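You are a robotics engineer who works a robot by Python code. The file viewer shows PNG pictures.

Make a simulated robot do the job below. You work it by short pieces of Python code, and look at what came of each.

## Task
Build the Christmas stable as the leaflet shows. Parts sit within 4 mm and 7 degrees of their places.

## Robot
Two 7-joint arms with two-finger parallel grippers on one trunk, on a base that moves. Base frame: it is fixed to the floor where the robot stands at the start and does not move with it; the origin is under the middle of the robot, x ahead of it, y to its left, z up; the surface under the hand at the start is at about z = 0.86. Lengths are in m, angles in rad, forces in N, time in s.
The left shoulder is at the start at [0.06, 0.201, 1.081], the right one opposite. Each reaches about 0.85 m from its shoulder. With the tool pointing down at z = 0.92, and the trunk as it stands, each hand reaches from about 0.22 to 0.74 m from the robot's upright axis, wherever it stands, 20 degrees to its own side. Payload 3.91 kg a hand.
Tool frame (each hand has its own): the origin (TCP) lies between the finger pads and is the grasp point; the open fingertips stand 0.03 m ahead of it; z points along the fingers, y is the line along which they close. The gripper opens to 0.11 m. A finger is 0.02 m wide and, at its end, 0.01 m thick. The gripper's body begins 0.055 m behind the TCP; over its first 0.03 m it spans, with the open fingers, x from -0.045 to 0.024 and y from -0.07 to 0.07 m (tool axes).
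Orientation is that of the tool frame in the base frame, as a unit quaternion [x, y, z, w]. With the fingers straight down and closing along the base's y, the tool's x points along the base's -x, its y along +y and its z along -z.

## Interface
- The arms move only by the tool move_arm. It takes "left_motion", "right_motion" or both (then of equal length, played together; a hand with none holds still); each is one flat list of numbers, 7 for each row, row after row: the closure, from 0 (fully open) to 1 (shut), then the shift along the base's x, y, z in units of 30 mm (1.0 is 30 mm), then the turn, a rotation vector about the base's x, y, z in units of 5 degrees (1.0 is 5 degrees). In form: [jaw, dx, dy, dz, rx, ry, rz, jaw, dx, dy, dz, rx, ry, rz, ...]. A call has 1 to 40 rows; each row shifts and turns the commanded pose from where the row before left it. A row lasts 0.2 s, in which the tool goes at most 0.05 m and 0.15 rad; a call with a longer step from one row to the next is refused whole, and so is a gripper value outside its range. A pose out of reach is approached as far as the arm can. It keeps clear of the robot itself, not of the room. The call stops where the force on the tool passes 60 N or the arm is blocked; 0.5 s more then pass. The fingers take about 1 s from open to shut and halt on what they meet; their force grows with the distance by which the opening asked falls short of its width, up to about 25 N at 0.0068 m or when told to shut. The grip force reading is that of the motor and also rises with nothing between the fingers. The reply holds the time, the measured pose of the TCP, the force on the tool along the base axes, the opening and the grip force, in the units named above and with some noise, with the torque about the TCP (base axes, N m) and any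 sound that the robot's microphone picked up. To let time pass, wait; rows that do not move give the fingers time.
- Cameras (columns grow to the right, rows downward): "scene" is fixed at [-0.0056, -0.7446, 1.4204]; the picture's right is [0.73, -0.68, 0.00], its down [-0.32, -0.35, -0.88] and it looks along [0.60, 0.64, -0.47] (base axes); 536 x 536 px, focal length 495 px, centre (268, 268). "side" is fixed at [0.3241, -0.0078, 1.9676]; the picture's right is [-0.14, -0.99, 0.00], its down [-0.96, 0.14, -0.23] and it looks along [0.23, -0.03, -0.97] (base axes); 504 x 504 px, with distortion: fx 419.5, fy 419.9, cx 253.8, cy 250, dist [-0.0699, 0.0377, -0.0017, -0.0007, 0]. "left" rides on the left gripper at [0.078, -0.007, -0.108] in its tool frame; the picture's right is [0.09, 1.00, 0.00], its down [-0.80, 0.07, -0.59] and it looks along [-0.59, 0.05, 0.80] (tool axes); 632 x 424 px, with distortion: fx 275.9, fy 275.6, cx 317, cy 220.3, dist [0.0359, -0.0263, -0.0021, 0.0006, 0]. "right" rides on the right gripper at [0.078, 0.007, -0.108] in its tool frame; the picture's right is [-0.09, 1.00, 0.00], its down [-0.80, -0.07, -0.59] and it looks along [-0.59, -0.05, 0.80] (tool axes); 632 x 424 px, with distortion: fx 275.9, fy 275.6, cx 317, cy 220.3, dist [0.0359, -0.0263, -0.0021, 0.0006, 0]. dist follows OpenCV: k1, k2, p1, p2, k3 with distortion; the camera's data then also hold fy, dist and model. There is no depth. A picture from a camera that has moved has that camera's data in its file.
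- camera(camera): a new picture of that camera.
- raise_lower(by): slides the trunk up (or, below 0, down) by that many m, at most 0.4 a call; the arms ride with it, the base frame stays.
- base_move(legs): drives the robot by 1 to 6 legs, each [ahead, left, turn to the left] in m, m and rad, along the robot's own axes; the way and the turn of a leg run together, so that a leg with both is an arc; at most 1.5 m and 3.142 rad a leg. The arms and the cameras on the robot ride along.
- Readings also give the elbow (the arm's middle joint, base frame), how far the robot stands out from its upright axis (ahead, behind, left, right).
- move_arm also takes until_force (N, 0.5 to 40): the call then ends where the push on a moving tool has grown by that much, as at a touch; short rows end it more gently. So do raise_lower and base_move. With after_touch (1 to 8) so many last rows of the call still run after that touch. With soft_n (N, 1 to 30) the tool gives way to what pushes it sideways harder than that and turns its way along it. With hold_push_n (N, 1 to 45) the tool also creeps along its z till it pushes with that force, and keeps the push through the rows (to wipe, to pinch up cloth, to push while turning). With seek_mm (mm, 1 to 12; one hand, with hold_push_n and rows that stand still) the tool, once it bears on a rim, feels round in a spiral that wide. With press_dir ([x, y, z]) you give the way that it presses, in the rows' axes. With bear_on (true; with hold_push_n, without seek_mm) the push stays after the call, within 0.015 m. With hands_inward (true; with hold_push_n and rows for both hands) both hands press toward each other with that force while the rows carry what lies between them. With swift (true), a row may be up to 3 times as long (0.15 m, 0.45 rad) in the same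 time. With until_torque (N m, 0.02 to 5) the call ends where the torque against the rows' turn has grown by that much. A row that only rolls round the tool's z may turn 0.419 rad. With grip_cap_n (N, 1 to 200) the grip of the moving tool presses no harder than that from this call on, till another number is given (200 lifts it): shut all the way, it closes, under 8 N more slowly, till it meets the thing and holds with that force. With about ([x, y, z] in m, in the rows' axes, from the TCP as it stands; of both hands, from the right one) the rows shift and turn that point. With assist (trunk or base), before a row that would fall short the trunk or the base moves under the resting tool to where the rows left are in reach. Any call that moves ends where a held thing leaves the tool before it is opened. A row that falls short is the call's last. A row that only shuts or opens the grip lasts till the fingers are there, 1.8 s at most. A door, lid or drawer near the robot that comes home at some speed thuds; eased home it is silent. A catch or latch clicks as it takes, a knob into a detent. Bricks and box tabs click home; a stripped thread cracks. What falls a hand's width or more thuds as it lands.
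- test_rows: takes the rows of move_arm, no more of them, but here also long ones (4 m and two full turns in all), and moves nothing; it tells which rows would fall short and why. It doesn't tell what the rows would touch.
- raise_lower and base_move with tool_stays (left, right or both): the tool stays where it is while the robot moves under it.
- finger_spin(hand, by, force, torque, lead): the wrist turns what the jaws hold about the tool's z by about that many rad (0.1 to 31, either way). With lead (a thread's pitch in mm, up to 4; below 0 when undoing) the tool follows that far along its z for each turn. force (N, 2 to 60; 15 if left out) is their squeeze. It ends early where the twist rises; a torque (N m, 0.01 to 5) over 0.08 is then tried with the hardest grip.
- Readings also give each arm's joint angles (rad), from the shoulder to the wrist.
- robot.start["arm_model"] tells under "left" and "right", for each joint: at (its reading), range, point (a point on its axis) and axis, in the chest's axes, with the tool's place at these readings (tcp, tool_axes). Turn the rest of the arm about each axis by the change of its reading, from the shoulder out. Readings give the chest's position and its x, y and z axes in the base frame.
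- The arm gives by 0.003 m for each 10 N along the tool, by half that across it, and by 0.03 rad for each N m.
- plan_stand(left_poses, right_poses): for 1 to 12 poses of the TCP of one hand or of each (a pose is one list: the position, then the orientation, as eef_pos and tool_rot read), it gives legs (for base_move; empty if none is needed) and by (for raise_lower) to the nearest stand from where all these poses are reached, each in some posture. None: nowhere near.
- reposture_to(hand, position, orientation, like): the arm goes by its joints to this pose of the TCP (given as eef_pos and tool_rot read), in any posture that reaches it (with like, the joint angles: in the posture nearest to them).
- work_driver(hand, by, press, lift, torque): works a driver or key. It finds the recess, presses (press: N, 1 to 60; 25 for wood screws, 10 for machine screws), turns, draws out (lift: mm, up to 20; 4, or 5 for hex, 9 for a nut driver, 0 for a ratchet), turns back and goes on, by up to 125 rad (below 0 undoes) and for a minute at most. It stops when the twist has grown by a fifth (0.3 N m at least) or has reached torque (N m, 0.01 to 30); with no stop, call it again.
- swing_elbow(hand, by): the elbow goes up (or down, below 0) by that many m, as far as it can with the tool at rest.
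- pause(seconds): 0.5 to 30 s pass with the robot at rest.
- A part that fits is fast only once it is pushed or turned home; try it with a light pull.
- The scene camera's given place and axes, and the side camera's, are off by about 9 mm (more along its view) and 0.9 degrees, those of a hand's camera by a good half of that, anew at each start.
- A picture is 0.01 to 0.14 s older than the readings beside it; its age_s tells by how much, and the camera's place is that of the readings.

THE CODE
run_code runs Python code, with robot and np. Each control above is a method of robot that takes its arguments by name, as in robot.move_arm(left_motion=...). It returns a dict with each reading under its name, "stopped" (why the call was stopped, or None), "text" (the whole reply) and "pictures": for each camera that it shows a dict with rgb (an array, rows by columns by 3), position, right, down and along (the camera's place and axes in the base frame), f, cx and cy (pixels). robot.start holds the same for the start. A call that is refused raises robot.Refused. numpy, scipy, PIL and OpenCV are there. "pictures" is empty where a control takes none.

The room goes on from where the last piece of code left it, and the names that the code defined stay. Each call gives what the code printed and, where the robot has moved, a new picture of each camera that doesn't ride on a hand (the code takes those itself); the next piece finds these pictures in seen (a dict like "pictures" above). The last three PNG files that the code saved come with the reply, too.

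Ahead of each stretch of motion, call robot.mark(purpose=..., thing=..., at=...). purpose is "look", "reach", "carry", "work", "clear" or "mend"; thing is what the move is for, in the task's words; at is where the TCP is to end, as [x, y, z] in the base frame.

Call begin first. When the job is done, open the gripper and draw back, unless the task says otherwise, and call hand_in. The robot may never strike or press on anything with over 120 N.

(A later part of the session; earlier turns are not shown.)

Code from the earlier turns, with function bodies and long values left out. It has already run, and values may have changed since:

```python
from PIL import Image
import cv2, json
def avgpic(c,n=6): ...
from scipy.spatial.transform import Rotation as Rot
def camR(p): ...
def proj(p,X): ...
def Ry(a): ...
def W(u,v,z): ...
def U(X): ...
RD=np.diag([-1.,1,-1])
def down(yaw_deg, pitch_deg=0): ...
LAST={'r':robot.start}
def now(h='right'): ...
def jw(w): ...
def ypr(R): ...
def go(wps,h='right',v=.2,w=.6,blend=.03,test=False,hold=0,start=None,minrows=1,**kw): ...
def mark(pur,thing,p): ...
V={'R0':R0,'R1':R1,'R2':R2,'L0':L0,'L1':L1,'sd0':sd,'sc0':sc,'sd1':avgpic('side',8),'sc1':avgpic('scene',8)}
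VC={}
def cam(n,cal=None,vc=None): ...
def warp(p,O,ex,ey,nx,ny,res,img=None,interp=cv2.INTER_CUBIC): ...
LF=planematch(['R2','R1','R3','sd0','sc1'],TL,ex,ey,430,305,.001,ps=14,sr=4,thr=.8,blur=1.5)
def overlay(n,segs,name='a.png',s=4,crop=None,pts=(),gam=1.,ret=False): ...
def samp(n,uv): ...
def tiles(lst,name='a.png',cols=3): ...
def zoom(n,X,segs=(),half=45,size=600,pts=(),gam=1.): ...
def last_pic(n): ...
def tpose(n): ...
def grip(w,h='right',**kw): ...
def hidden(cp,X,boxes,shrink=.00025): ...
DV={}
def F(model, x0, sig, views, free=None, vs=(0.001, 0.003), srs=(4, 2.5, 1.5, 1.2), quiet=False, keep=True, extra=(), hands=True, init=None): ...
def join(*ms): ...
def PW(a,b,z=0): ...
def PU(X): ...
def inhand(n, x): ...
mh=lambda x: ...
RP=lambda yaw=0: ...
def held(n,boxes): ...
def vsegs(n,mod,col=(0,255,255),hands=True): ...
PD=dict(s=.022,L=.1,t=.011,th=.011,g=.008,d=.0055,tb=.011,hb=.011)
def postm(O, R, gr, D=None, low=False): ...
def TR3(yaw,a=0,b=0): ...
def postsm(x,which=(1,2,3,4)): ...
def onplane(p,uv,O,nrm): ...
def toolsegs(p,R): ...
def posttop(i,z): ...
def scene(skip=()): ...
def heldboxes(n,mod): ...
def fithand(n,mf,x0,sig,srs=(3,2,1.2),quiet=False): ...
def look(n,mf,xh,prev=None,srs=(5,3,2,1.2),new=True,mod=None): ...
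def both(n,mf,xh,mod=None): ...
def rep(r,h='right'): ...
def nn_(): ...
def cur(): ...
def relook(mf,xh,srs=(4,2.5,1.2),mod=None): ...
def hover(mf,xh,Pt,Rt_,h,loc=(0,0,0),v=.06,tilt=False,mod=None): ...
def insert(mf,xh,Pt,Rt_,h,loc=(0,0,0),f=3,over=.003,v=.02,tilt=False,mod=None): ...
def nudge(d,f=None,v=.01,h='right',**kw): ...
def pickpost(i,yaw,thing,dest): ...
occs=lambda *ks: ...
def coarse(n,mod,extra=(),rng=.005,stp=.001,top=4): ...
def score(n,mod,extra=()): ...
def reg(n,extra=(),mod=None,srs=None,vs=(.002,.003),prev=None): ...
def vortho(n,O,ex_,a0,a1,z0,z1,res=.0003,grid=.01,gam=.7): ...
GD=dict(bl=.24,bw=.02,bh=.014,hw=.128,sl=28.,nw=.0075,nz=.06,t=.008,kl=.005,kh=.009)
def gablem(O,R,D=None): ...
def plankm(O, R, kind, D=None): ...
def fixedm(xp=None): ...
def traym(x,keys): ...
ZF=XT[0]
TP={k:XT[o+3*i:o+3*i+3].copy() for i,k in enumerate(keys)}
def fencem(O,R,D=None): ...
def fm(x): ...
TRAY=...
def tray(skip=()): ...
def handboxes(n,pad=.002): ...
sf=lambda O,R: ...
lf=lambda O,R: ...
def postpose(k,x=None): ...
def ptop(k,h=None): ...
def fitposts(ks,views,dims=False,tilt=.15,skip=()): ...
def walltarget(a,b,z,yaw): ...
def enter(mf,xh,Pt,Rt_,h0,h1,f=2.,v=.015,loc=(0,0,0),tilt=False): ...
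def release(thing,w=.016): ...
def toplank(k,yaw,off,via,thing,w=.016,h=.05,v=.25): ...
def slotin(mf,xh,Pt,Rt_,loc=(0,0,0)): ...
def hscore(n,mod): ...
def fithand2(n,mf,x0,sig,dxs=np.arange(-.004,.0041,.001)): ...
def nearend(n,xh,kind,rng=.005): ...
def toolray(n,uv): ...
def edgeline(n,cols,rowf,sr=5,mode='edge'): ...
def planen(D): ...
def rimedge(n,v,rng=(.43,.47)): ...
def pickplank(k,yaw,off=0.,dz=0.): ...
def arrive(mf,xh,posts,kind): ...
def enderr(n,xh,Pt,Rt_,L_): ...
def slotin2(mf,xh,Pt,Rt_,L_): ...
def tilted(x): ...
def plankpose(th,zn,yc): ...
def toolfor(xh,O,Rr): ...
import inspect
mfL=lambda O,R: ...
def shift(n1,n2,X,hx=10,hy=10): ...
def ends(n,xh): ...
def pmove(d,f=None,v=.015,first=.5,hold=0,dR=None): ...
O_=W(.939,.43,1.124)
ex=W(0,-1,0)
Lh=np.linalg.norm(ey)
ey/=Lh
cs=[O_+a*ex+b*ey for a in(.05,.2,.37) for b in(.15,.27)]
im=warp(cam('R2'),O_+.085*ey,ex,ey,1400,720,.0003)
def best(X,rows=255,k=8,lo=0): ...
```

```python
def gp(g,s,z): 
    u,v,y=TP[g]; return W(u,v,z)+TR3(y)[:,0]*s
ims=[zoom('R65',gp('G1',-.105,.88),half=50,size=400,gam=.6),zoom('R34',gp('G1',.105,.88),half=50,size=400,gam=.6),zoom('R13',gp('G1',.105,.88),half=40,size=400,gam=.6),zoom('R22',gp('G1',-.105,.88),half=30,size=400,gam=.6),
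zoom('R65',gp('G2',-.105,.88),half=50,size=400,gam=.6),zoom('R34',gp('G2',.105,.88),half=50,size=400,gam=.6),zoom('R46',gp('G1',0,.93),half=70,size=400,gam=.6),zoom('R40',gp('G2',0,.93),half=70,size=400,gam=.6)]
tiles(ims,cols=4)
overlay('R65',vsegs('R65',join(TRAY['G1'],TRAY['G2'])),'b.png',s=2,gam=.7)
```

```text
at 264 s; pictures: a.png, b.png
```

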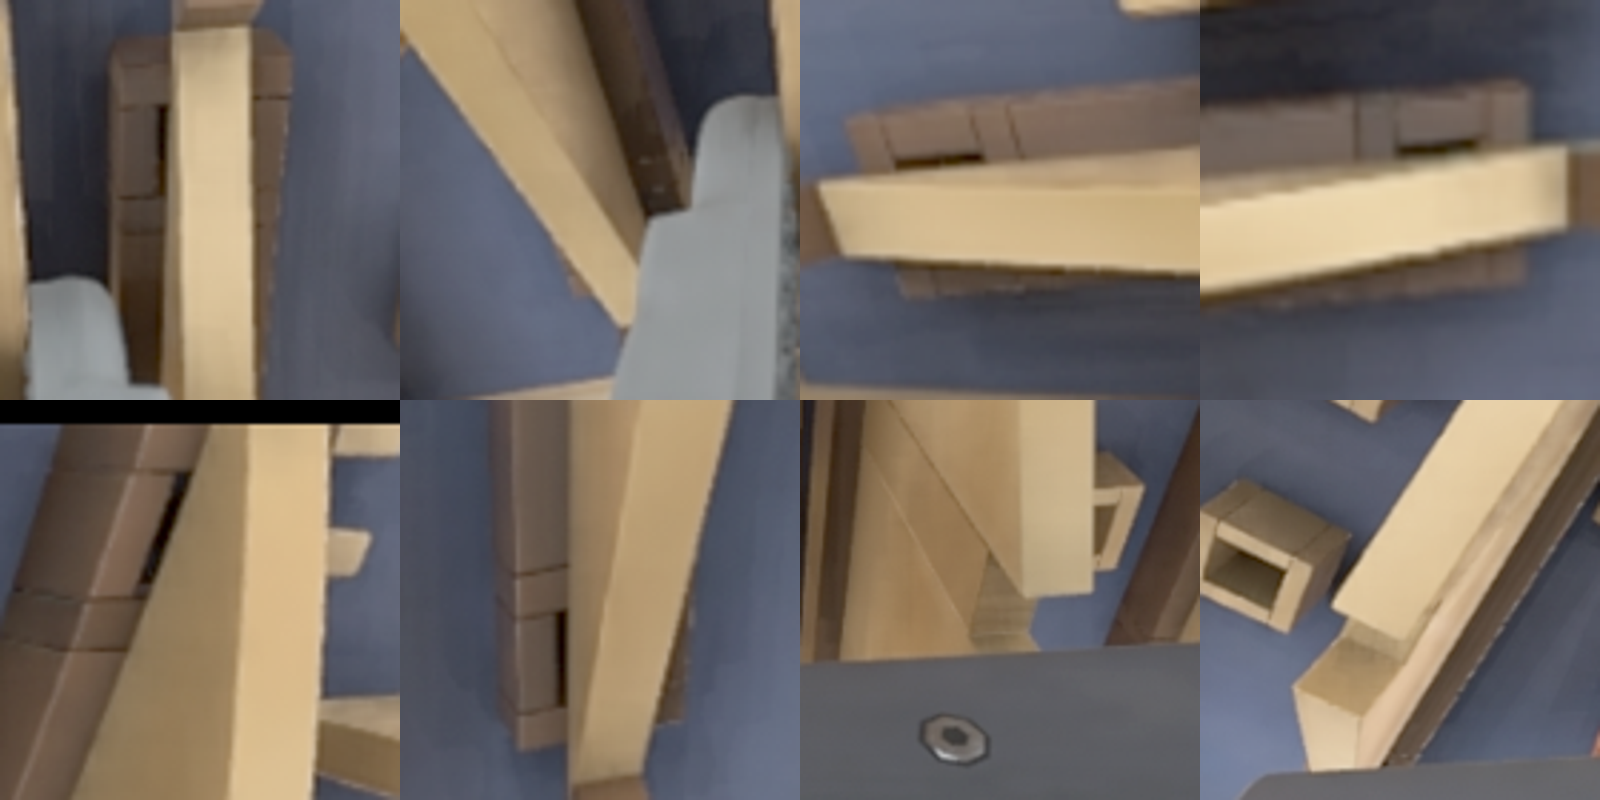

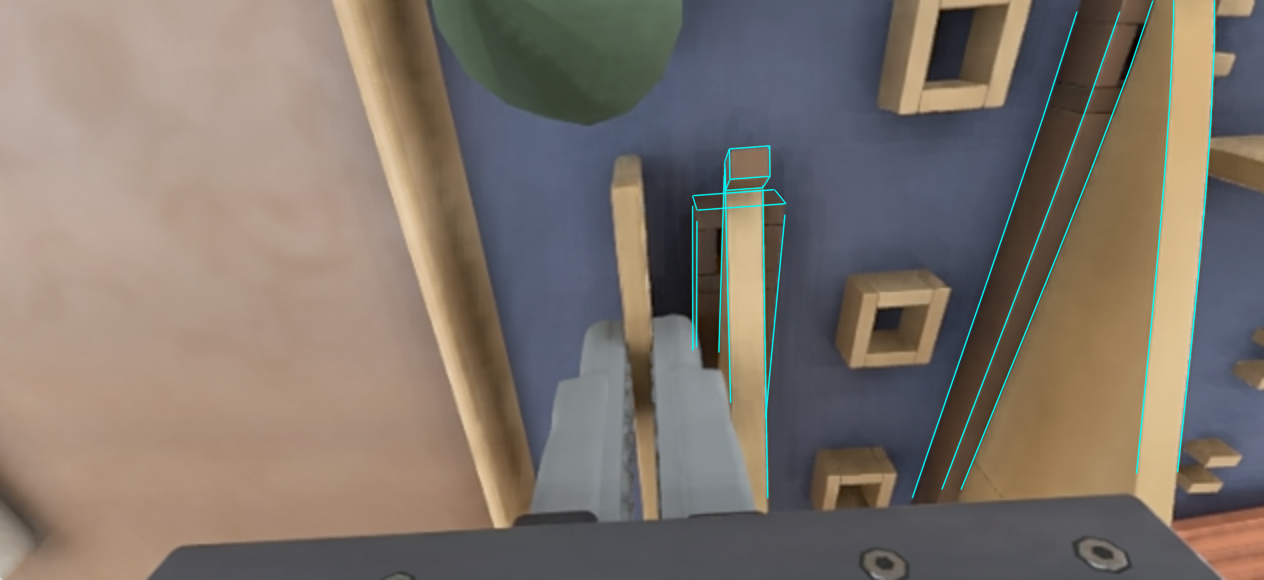

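```python
def gortho(n,g,s,z=ZF+GD['bh'],res=.0001,gam=.5):
    u,v,y=TP[g]; R=TR3(y); C=W(u,v,z)+R[:,0]*s*.11
    im=warp(cam(n),C+R[:,0]*.016*s+R[:,1]*.016,-R[:,1],-R[:,0]*s,320,320,res); im=(255*(im/255.)**gam).astype(np.uint8)
    for a in range(10,320,50):
        for b in range(10,320,50): cv2.circle(im,(a,b),1,(0,255,255),-1)
    return im
tiles([gortho('R65','G1',-1),gortho('R64','G1',-1),gortho('R22','G1',-1),gortho('R27','G1',-1),gortho('R13','G1',1),gortho('R65','G2',-1),gortho('R64','G2',-1),gortho('R27','G2',-1),gortho('R34','G2',1),gortho('R33','G2',1)],cols=5)
```

```text
at 264 s; pictures: a.png
```

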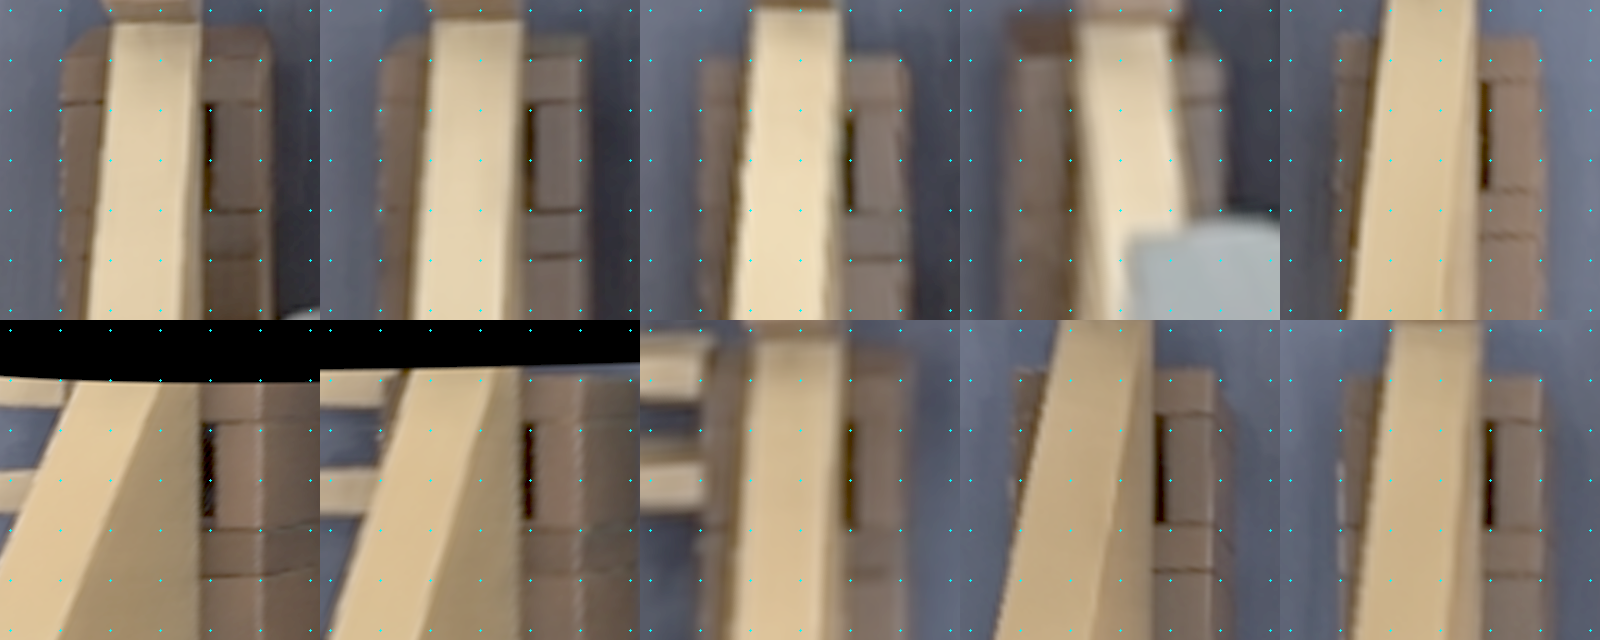

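```python
mfG=lambda O,R: gablem(O,R)
def gpose(g): return W(*TP[g][:2],ZF),TR3(TP[g][2])
def ggrasp(g,off=.035,pitch=-12,h=.043):
    O,Rg=gpose(g); R=down(TP[g][2]+.23,pitch); return O-Rg[:,0]*off+[0,0,GD['bh']+h],R
pg,Rg_=ggrasp('G1'); print(U(pg),ypr(Rg_))
# visibility of the near end at the grasp
c=dict(cam('R83')); p8,R8=tpose('R83'); O,Rg=gpose('G1')
for s in(-.134,-.1204,-.11,-.1): 
    X=O+Rg@[s,0,GD['bh']]; Xt=Rg_.T@(X-pg); print(s,Xt.round(3),proj(c,p8+R8@Xt).round(0))
p0,R0_=now()
wps=[(p0+[0,0,.05],R0_,None),(W(.80,-.15,1.085),down(70,-3),jw(.022)),(pg+[0,0,.13]+W(.03,-.05,0),down(8,-11),None),(pg+[0,0,.10],Rg_,None),(pg+[0,0,.06],Rg_,None)]
go(wps,v=.25,w=.7,test=True)
```

```text
[0.5954 0.1294 0.9204] [ -0.095 -12.     -0.   ]
-0.134 [0.088 0.    0.063] [[306. -38.]]
-0.1204 [0.075 0.    0.06 ] [[308.   1.]]
-0.11 [0.064 0.    0.058] [[310.  28.]]
-0.1 [0.055 0.    0.056] [[312.  53.]]
17 every row is in reach
at 264 s; pictures: scene, side
```

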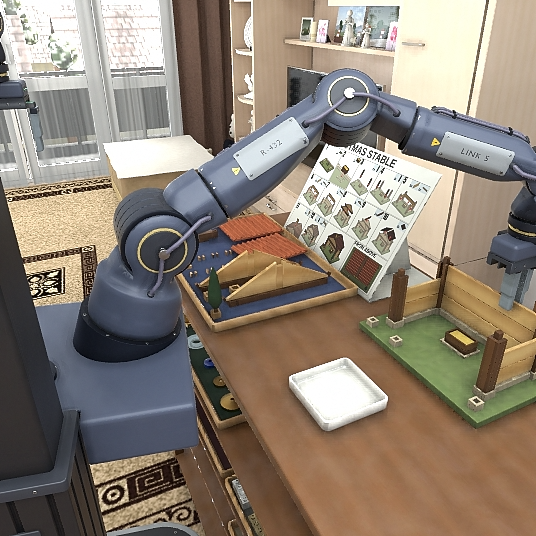

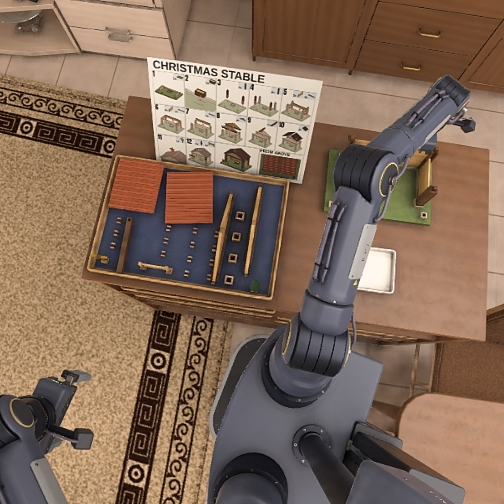

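```python
pg,Rg_=ggrasp('G1',pitch=-20)
p0,R0_=now()
mark('reach','back gable',pg)
wps=[(p0+[0,0,.05],R0_,None),(W(.80,-.15,1.085),down(70,-5),jw(.022)),(pg+[0,0,.135]+W(.03,-.05,0),down(8,-18),None),(pg+[0,0,.10],Rg_,None),(pg+[0,0,.06],Rg_,None)]
r=go(wps,v=.25,w=.7,hold=2)
n=nn_(); last_pic(n); reg(n,mod=tray())
x=F(lambda x:gablem(W(x[0],x[1],ZF),TR3(x[2])),TP['G1'],[.001,.001,.5],[n],free=[],extra=tray(skip=['G1'])[2],srs=(2,1.2)); print(TP['G1'])
overlay(n,vsegs(n,tray()),'a.png',s=2,crop=(60,0,580,270),gam=.7)
```

```text
t 267.5 uvz [0.595  0.1266 0.9801] ypr [ -0.  -19.8  -0.3] F [-0.8  0.3  0.4] T [ 0.01  0.01 -0.02] w 0.0219 g 0.1 q [-0.02  0.46 -1.06  1.96  0.39  1.01  0.15]  
 reg R84 score [0.6, 0.6, 0.6, 0.6] [-0.3 -2.1 -1.7] [-0.    0.   -0.02]
fit [ 0.6305  0.1291 -0.3737] 
 +- [0.0001 0.     0.0354]
 n 176 med 0.2 inl 0.9
[ 0.6304  0.1292 -0.325 ]
at 268 s; pictures: scene, side, a.png
```

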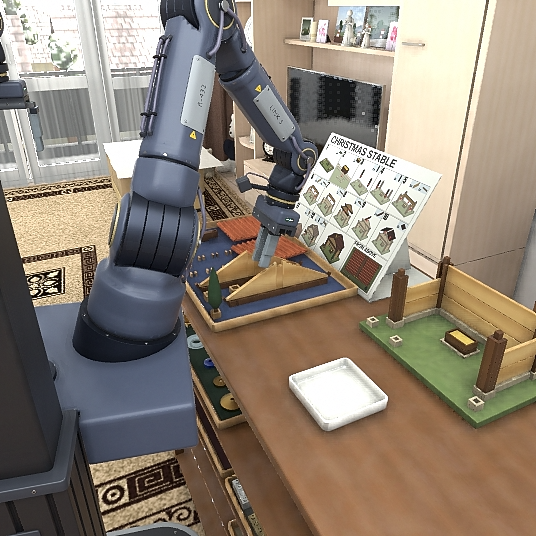

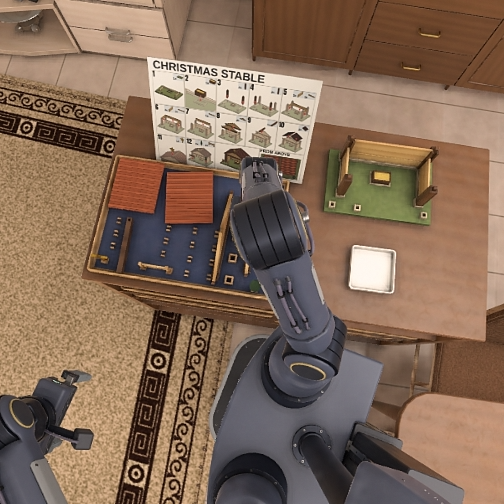

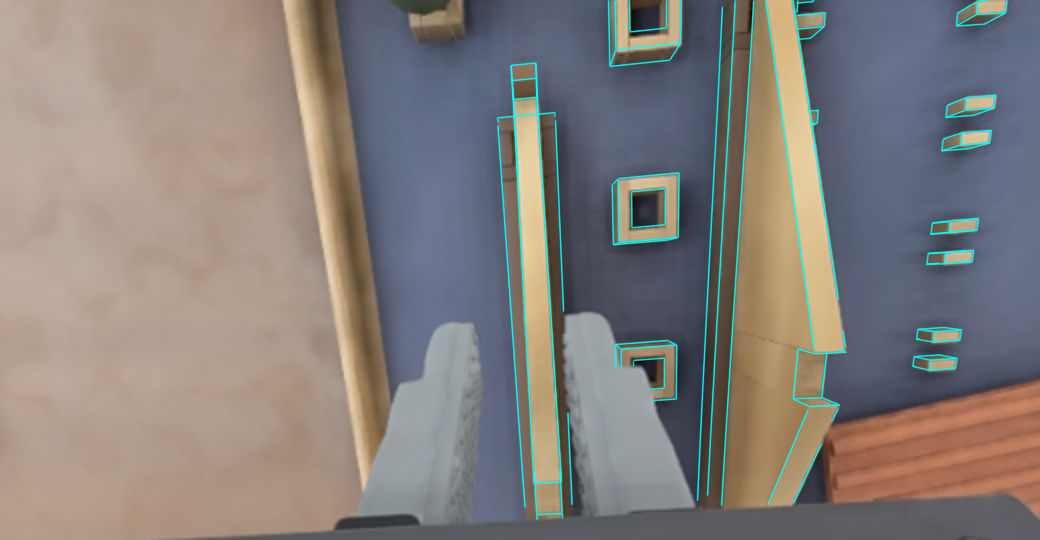

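```python
TP['G1']=np.array([.63045,.12915,-.35]); pg,Rg_=ggrasp('G1',pitch=-20)
r=go([(pg+[0,0,.04],Rg_,None),(pg,Rg_,None)],v=.05,start=tpose(cur()),blend=.008); assert not r['stopped'] and np.linalg.norm(r['right_wrist_force'])<3
r=grip(0.)
m=TRAY.pop('G1'); n=nn_(); last_pic(n); held(n,heldboxes(n,m)); reg(n,mod=tray())
def tohand(n,O,Rp):
    p,R=tpose(n); return np.r_[R.T@(O-p),np.degrees(Rot.from_matrix(R.T@Rp@RD.T).as_rotvec())]
x0=tohand(n,*gpose('G1')); print('expected',x0)
xh=fithand(n,mfG,x0,(.0005,.0005,.0003,.2,.1,.2),srs=(2,1.5,1.2))
overlay(n,vsegs(n,tray())+vsegs(n,mfG(*inhand(n,xh)),(255,255,0),hands=False),'a.png',s=3,crop=(200,0,440,270),gam=.7)
```

```text
t 269.5 uvz [0.5978 0.132  0.9228] ypr [  0.2 -20.2   0.3] F [-0.2 -0.7  0.1] T [0.01 0.03 0.03] w 0.0219 g 0.0 q [ 0.16  0.61 -0.92  1.96  0.53  0.9   0.02]  
t 270.3 uvz [0.5955 0.1332 0.9232] ypr [  0.1 -20.2   0.3] F [ 0.4 -0.4 -0.8] T [-0.01  0.01 -0.03] w 0.0077 g 24.5 q [ 0.15  0.61 -0.92  1.96  0.53  0.9   0.03]  
 reg R85 score [0.54, 0.54, 0.54, 0.53] [ 0.9 -1.6 -2.1] [0.09 0.06 0.27]
expected [ -0.0518  -0.003    0.042    0.2675 -20.2412   0.6387]
fit [ -0.0523  -0.0034   0.042    0.1508 -20.2489   0.6474] 
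 +- [0.0001 0.0002 0.0003 0.1696 0.0995 0.1531]
 n 35 med 0.51 inl 0.49
at 270 s; pictures: scene, side, a.png
```

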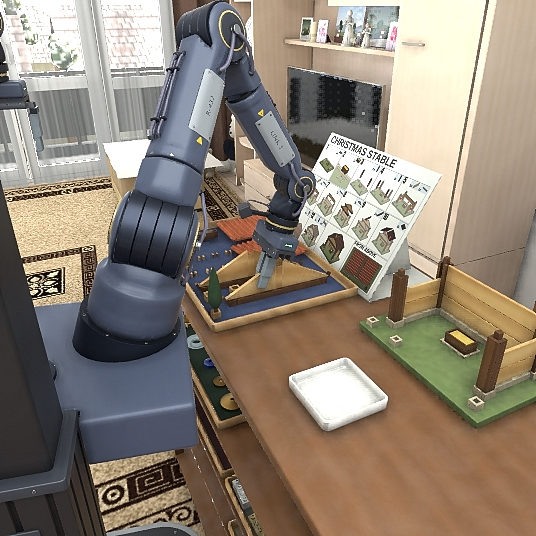

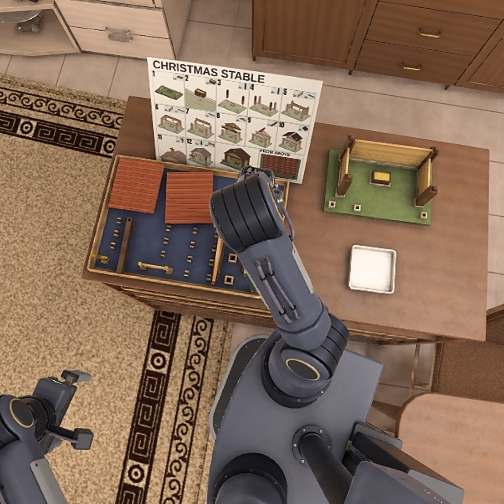

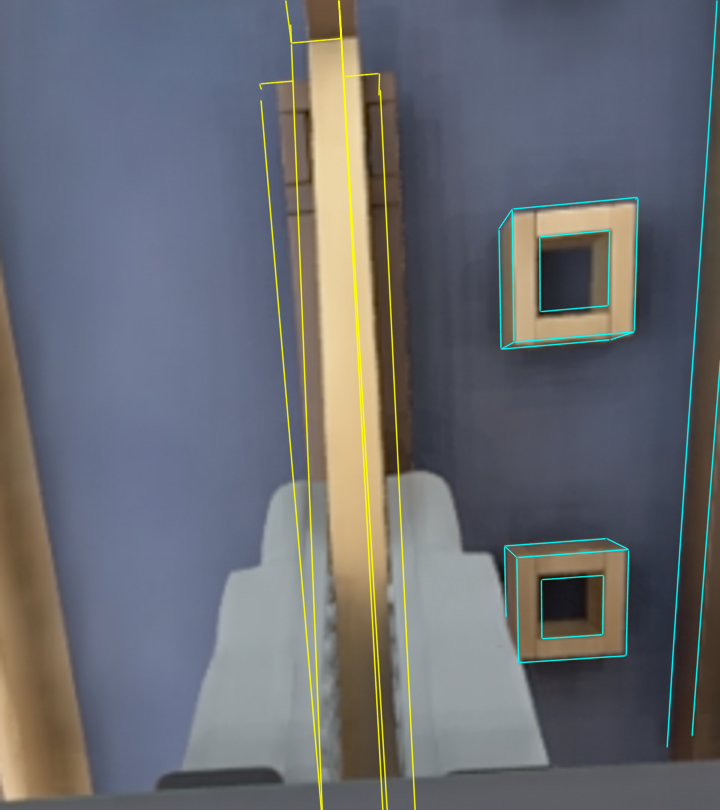

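```python
def flatx(x,z,pitch): return np.r_[x,.0002,z,np.degrees((Rot.from_rotvec(np.radians([-.12,0,.23]))*Rot.from_rotvec(np.radians([0,pitch,0]))).as_rotvec())]
x0=flatx(-.0518,.042,-20.24); print(x0)
xh=fithand(n,mfG,x0,(.0005,.0005,.0003,.2,.1,.2),srs=(2,1.5,1.2))
xh2=fithand(n,mfG,x0,(.002,.001,.002,1,1,1),srs=(2,1.5,1.2))
overlay(n,vsegs(n,mfG(*inhand(n,xh)),(255,255,0),hands=False),'a.png',s=4,crop=(260,0,380,270),gam=.6)
```

```text
[ -0.0518   0.0002   0.042   -0.0781 -20.24     0.2488]
fit [ -0.0523   0.0001   0.0422  -0.2863 -20.2813   0.288 ] 
 +- [0.0001 0.0001 0.0003 0.0969 0.098  0.0814]
 n 116 med 0.22 inl 0.82
fit [ -0.052    0.0001   0.0429  -0.3178 -20.9454   0.2671] 
 +- [0.0004 0.0002 0.0011 0.1219 0.7077 0.1016]
 n 116 med 0.22 inl 0.81
at 270 s; pictures: a.png
```

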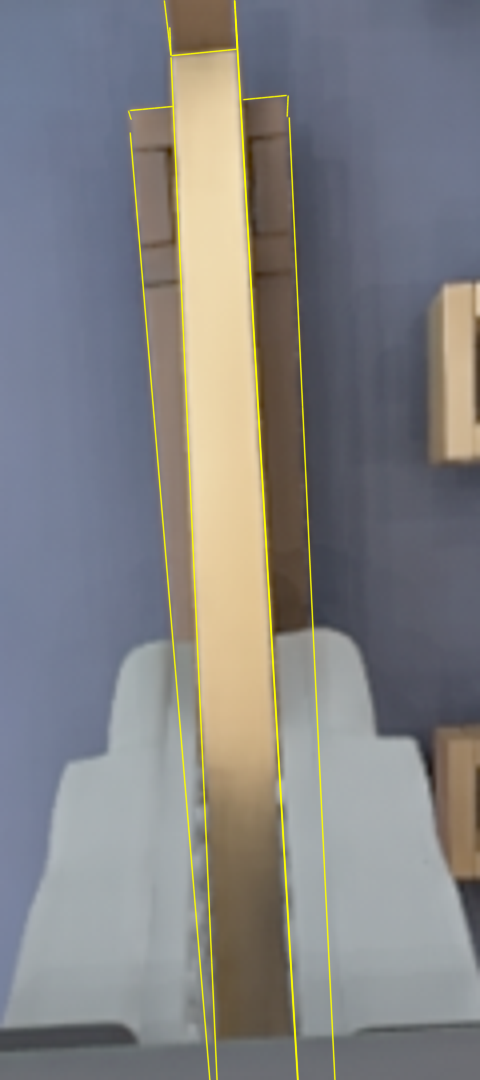

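```python
ZS=PD['L']; ZT=PD['L']+PD['th']
def gtarget(a,b,zn,th=0.):
    # gable pose with its near hole over post a at height zn, far end higher by th degrees
    Pt_,Rw=walltarget(a,b,0,90); Rr=Rw@Ry(-np.radians(th)); return Pt_+[0,0,zn+.11*np.sin(np.radians(th))],Rr
def gends(n,xh,a,b):
    O,Rr=inhand(n,xh); E=[]
    for s,k in((-1,a),(1,b)):
        e=PU(O+Rr@[s*.1102,0,0]); t=PU(ptop(k)); E.append([e[0]-t[0],e[1]-t[1],e[2]]); print('  ',k,'across %.1f along %.1f z %.1f'%tuple(np.array(E[-1])*1e3))
    print('   roll',round(np.degrees(np.arcsin(Rr[2,1])),2)); return np.array(E)
ph,Rh=toolfor(xh,*gtarget('BR','BL',ZT+.012,1.1)); ph=ph+RP(0)@[-.02,0,0]; print(U(ph),ypr(Rh))
pf,_=toolfor(xh,*gtarget('BR','BL',ZS))
p0,R0_=now()
wps=[(p0+[0,0,.135],R0_,None),(W(.66,-.06,1.095),down(40,-20),None),(W(.79,-.21,1.095),down(85,-19.3),None),(ph+[0,0,.012]+W(-.012,0,0),Rh,None),(ph,Rh,None)]
mark('carry','back gable',pf)
r=go(wps,v=.2,w=.6,blend=.035,hold=2)
n=nn_(); last_pic(n); xh=fithand(n,mfG,xh,(.0005,.0005,.0003,.1,.1,.1),srs=(1.5,1.2)); look(n,mfG,xh,new=False); fitposts(['BR'],[n],tilt=.5); gends(n,xh,'BR','BL')
overlay(n,both(n,mfG,xh),'a.png',s=3,crop=(180,0,560,270),gam=.7)
```

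```text
[ 0.8637 -0.2369  1.0702] [ 91.3482 -19.1819  -0.2502]
t 275.6 uvz [ 0.864  -0.237   1.0684] ypr [ 91.4 -19.1  -0.2] F [-0.7  0.3 -0.8] T [-0.    0.01 -0.02] w 0.0077 g 25.0 q [ 1.12  0.56 -0.88  1.12  0.23  1.13 -2.04]  
fit [ -0.0524   0.0001   0.0424  -0.2038 -20.3184   0.1752] 
 +- [0.0001 0.0001 0.0003 0.0722 0.0978 0.0617]
 n 115 med 0.24 inl 0.82
 reg R86 score [0.51, 0.51, 0.51, 0.51] [-2.3  2.4 -0.3] [0.01 0.2  0.27]
BR foot [ 1.09 -0.4 ] yaw,tilt [0.32 0.2  0.41] top [ 1.78 -0.74]
   BR across -22.0 along 2.8 z 118.3
   BL across -22.9 along 2.5 z 123.1
   roll 0.17
at 276 s; pictures: scene, side, a.png
```

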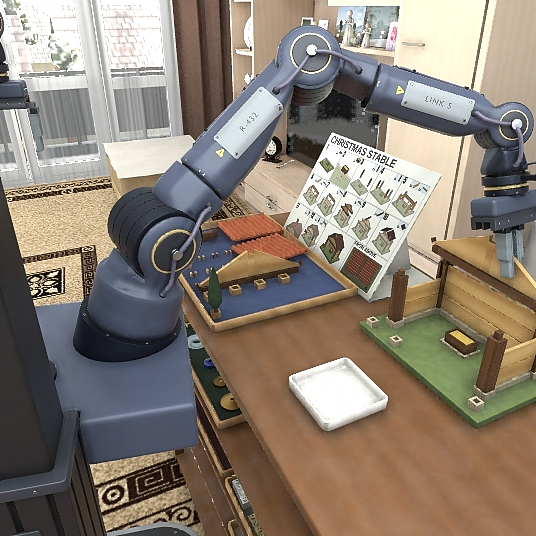

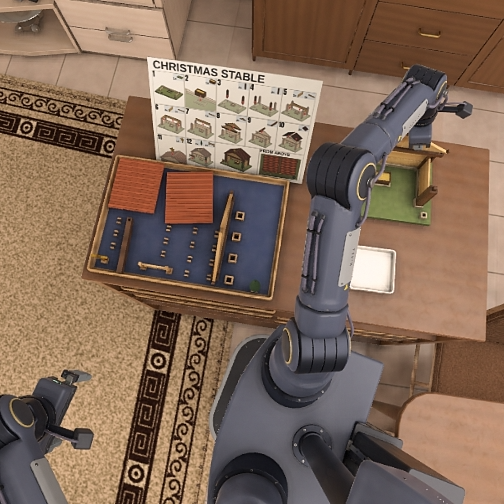

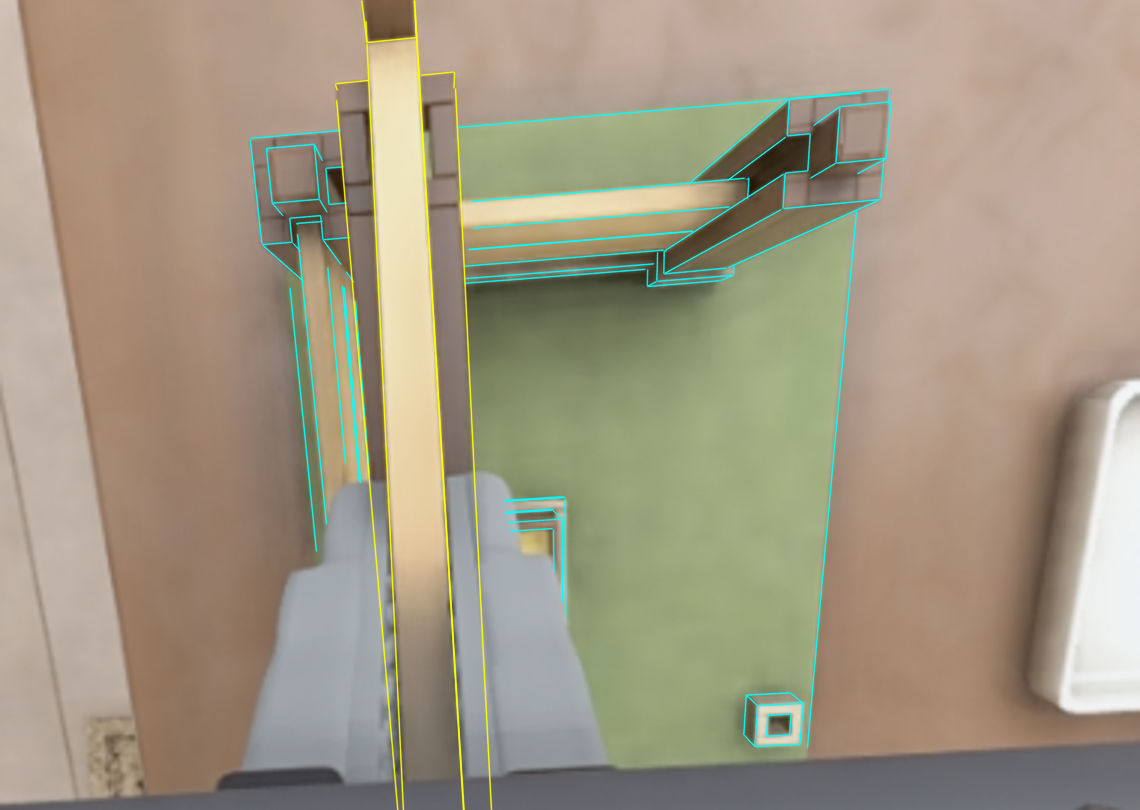

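```python
fitposts(['BR','FR'],['R83','R86'],tilt=.5)
print(DV['R86']); gends(n,xh,'BR','BL')
V['sc13']=avgpic('scene',10); DV['sc13']=DV['sc6'].copy(); VC['sc13']=VC['sc6'].copy()
O,Rr=inhand(n,xh)
print('BLtop shift',shift('sc5','sc12',PW(.05,.115,.104),6,7))
a=zoom(n,ptop('BR'),both(n,mfG,xh),half=30,size=450,gam=.7); b=zoom(n,ptop('FR'),both(n,mfG,xh),half=30,size=450,gam=.7)
c=zoom('sc13',PW(.045,.11,.115),vsegs('sc13',join(scene(),mfG(O,Rr))),half=22,size=450)
tiles([a,b,c],cols=3)
x=F(lambda x:mfG(O+RP(0)@[x[0],0,x[1]],Rr),[0,0],[.002,.0005],['sc13'],free=[],extra=scene()[2]+handboxes(n,0),srs=(2,1.2))
```

```text
BR foot [ 0.68 -0.32] yaw,tilt [1.13 0.11 0.61] top [ 1.72 -0.5 ]
FR foot [-0.91 -0.14] yaw,tilt [ 0.74 -0.26  0.42] top [-0.19  0.31]
[-0.0024  0.003   0.0005 -0.0023  0.0022  0.0047]
   BR across -22.2 along 2.9 z 118.8
   BL across -23.1 along 2.8 z 123.1
   roll 0.11
BLtop shift [-0.01  0.03]
fit [ 0.0008 -0.0003] 
 +- [0.0005 0.0003]
 n 50 med 0.23 inl 0.84
at 276 s; pictures: a.png
```

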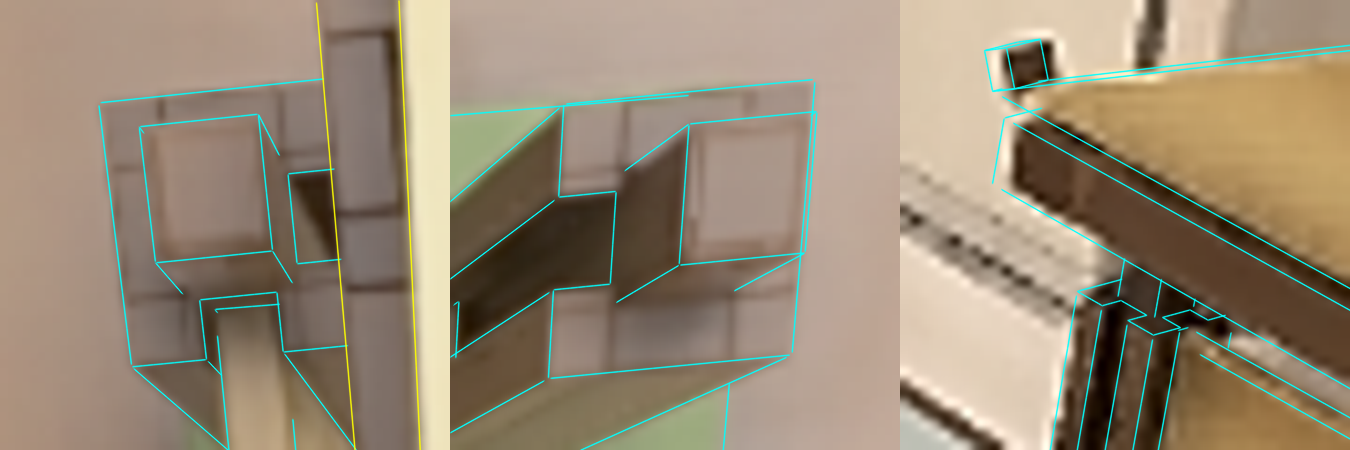

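```python
O,Rr=inhand(n,xh)
def prof(nm,X,half=9,rows=(0,)):
    q=proj(cam(nm),X)[0]; xs=np.arange(-half,half+.01,.25)
    return xs,np.mean([samp(nm,np.c_[q[0]+xs-.18*r_,np.full(len(xs),q[1]+r_)]) for r_ in rows],0).mean(1)
a_=np.radians(GD['sl']); stop=O+Rr@[GD['hw'],0,GD['bh']]+Rr@Ry(a_)@[GD['kl']/2-GD['ko'],0,GD['kh']*.55]
for lab,nm,X in[('stop','sc13',stop),('BLten','sc12',ptop('BL')+[0,0,0]),('FLten','sc12',ptop('FL')),('BLten','sc5',ptop('BL'))]:
    if lab!='stop': X=X.copy(); X[2]=PW(0,0,.105)[2]
    xs,p_=prof(nm,X,7,(-.5,.5)); print(lab,nm,proj(cam(nm),X)[0].round(1),p_[::2].round(0).astype(int))
print(PU(ptop('BL')))
tiles([zoom('sc13',PW(.045,.11,.115),[],half=22,size=600),zoom('sc12',PW(.045,.11,.115),vsegs('sc12',scene()),half=22,size=600)],cols=2)
```

```text
stop sc13 [431.8 238.7] [171 171 171 171 171 171 171 172 173 173 172 146 108  94  92  90  90  89  86  83  81 107 146 164 173 175 174 173 173]
BLten sc12 [446.2 258.2] [165 155 144 133 127 128 129 128 120 107  99 100 101 102 103 100  98  97  96  98 103 115 127 138 144 144 144 143 143]
FLten sc12 [400.8 270.6] [128 128 128 128 127 127 126 118 106 101 100 101 104 107 110 110 110 108 106 105 104 112 127 135 138 140 141 142 144]
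BLten sc5 [446.2 258.2] [164 154 142 130 125 127 128 128 121 105  97  98  99 101 102 100  98  97  95  93  97 112 126 137 143 142 142 141 141]
[0.0552 0.1101 0.0967]
at 276 s; pictures: a.png
```

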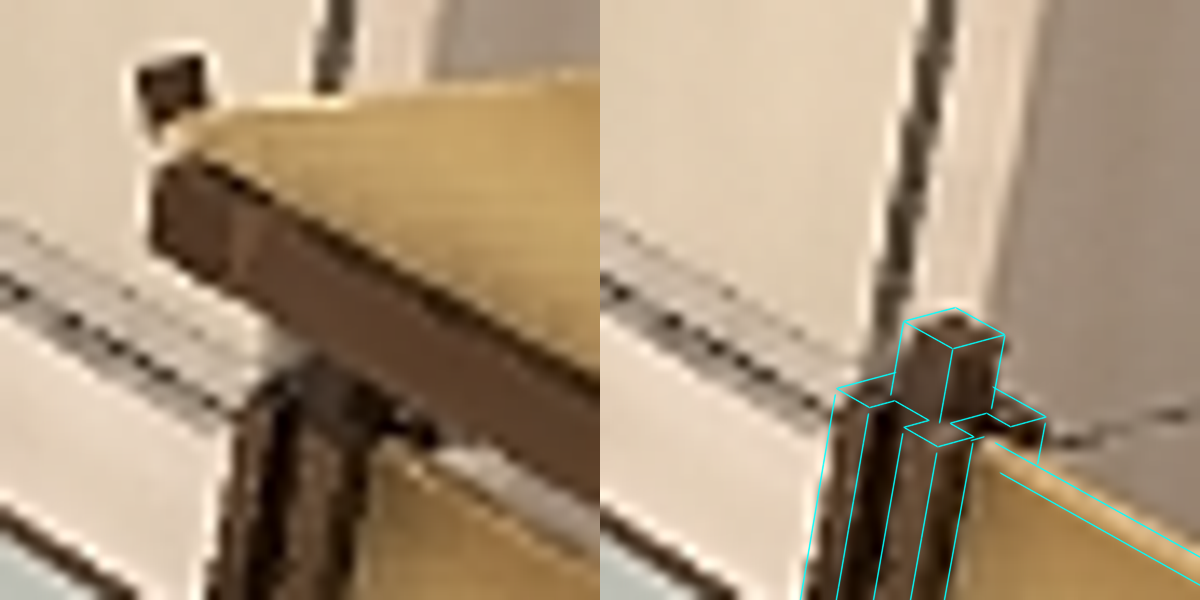

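```python
V['sd13']=avgpic('side',12); DV['sd13']=DV['sd0'].copy(); VC['sd13']=VC['sd0'].copy()
G=mfG(O,Rr); M=join(scene(),G)
ims=[zoom('sc13',O+Rr@[0,0,.06],vsegs('sc13',M),half=25,size=500),zoom('sc13',O+Rr@[0,0,.06],[],half=25,size=500),zoom('sc13',ptop('FR'),vsegs('sc13',M),half=25,size=500),
 zoom('sd13',PW(.03,0,.1),vsegs('sd13',M),half=62,size=500),zoom('sd13',PW(.03,0,.1),[],half=62,size=500),zoom('sc13',ptop('FL'),vsegs('sc13',M),half=25,size=500)]
tiles(ims,cols=3)
```

```text
at 276 s; pictures: a.png
```

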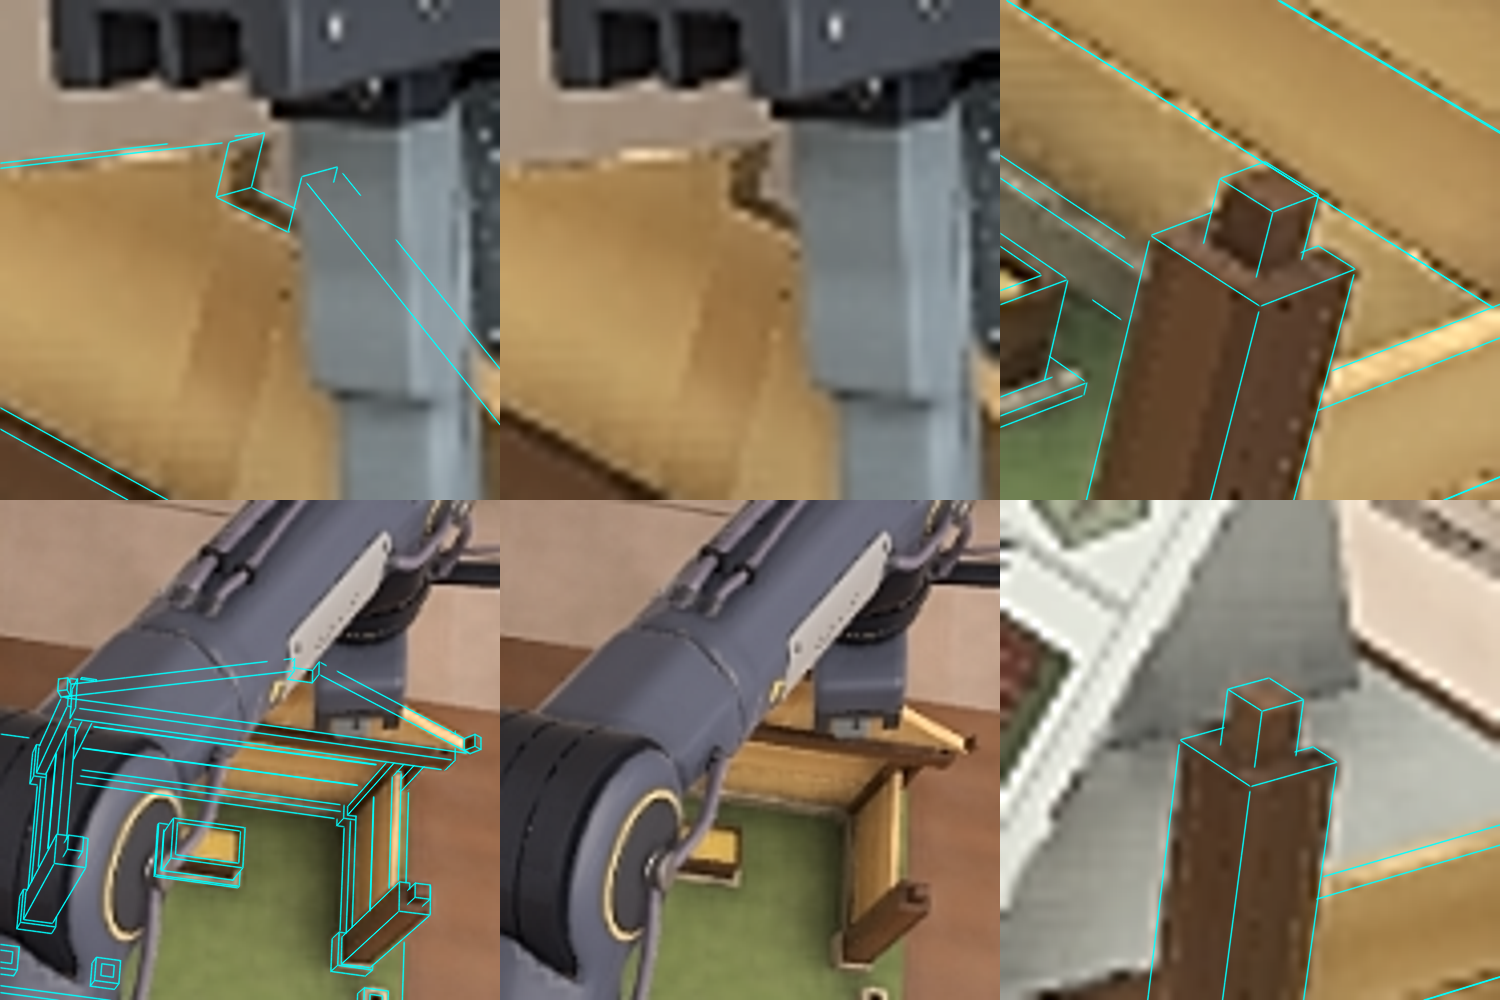

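```python
p0,R0_=now(); D=RP(0)@np.array([.0222,-.0027,0])
r=go([(p0+D+[0,0,-.003],R0_,None),(p0+D+[0,0,-.0068],R0_,None)],v=.035,blend=.004,start=(p0,R0_),hold=2)
n=relook(mfG,xh); E=gends(n,xh,'BR','BL')
V['sc14']=avgpic('scene',10); DV['sc14']=DV['sc6'].copy(); VC['sc14']=VC['sc6'].copy()
O,Rr=inhand(n,xh)
a=overlay(n,both(n,mfG,xh),s=2,crop=(230,0,600,270),gam=.7,ret=True)
c=zoom('sc14',PW(.055,.11,.11),vsegs('sc14',join(scene(),mfG(O,Rr))),half=22,size=540)
tiles([a,c],cols=2)
```

```text
t 277.5 uvz [ 0.8854 -0.2379  1.062 ] ypr [ 91.4 -19.1  -0.1] F [-0.4  0.3 -1. ] T [-0.06 -0.01 -0.01] w 0.0077 g 24.6 q [ 1.18  0.63 -0.85  1.    0.26  1.18 -2.03]  
 reg R87 score [0.56, 0.56, 0.56, 0.56] [-1.3  1.9  0.4] [-0.25  0.2   0.28]
   BR across 0.1 along 0.4 z 112.5
   BL across -0.8 along 0.4 z 116.4
   roll 0.3
at 278 s; pictures: scene, side, a.png
```

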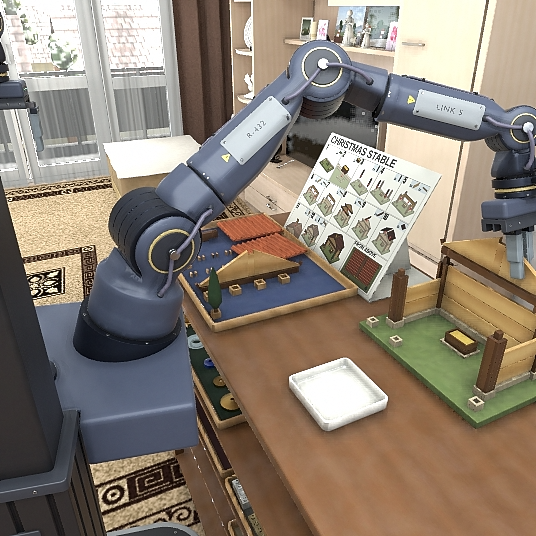

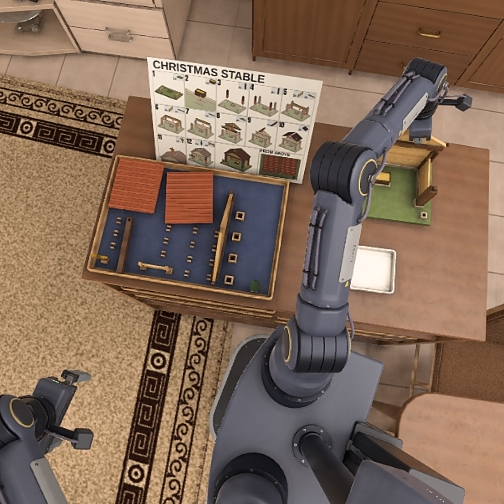

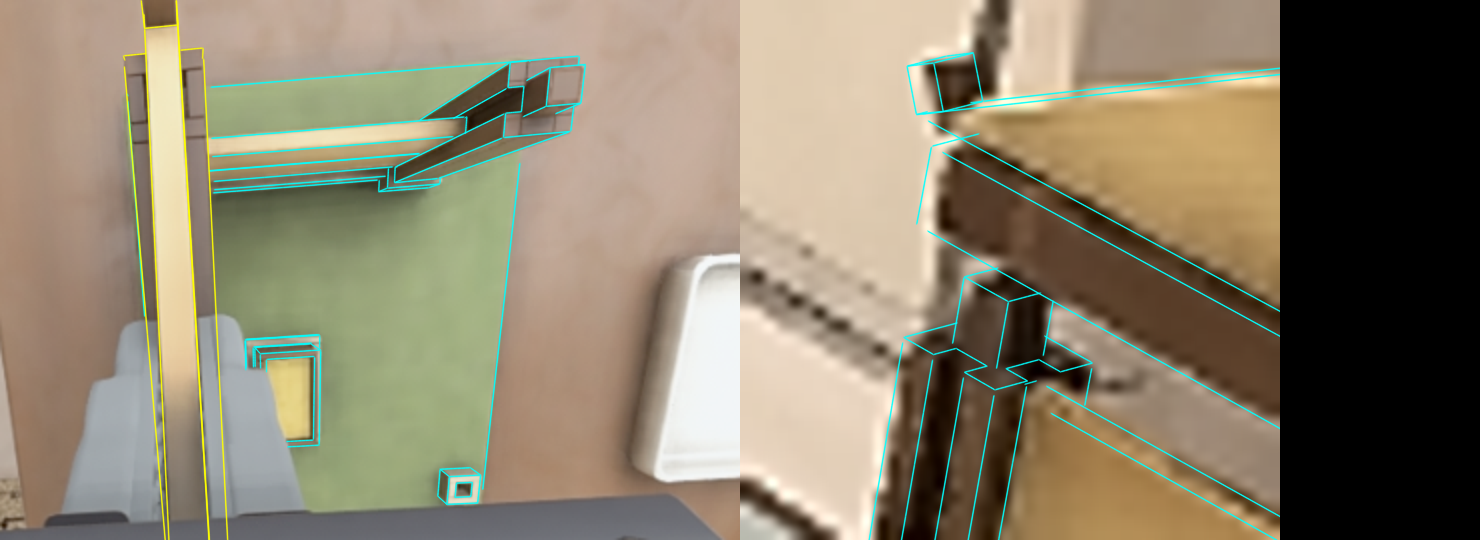

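```python
p0,R0_=now()
r=go([(p0+[0,0,-.0125],R0_,None)],v=.008,start=(p0,R0_),until_force=1.4)
n=relook(mfG,xh); E=gends(n,xh,'BR','BL'); print(LAST['r']['right_wrist_torque'],LAST['r']['right_wrist_force'])
print(fithand(n,mfG,xh,(.0005,.0005,.0005,.1,1,.1),srs=(1.5,1.2),quiet=True),xh)
V['sc14']=avgpic('scene',10); O,Rr=inhand(n,xh)
tiles([zoom('sc14',PW(.055,.11,.11),vsegs('sc14',join(scene(),mfG(O,Rr))),half=22,size=450),zoom('sc14',PW(.055,.11,.11),[],half=22,size=450)],cols=2)
```

```text
t 280.2 uvz [ 0.8849 -0.2394  1.0499] ypr [ 91.4 -18.9  -0.2] F [-0.3  0.  -0.8] T [-0.02 -0.04  0.01] w 0.0077 g 25.1 q [ 1.17  0.65 -0.87  1.02  0.29  1.15 -2.04]  
 reg R88 score [0.56, 0.56, 0.56, 0.55] [-1.5  2.8 -0.1] [-0.37  0.27  0.29]
   BR across -0.7 along -0.2 z 99.9
   BL across -1.6 along -0.2 z 103.8
   roll 0.27
[-0.03, -0.03, 0.01] [-0.3, 0.1, -0.8]
[ -0.052    0.0002   0.0427  -0.1435 -20.9692   0.1089] [ -0.0524   0.0001   0.0424  -0.2038 -20.3184   0.1752]
at 280 s; pictures: scene, side, a.png
```

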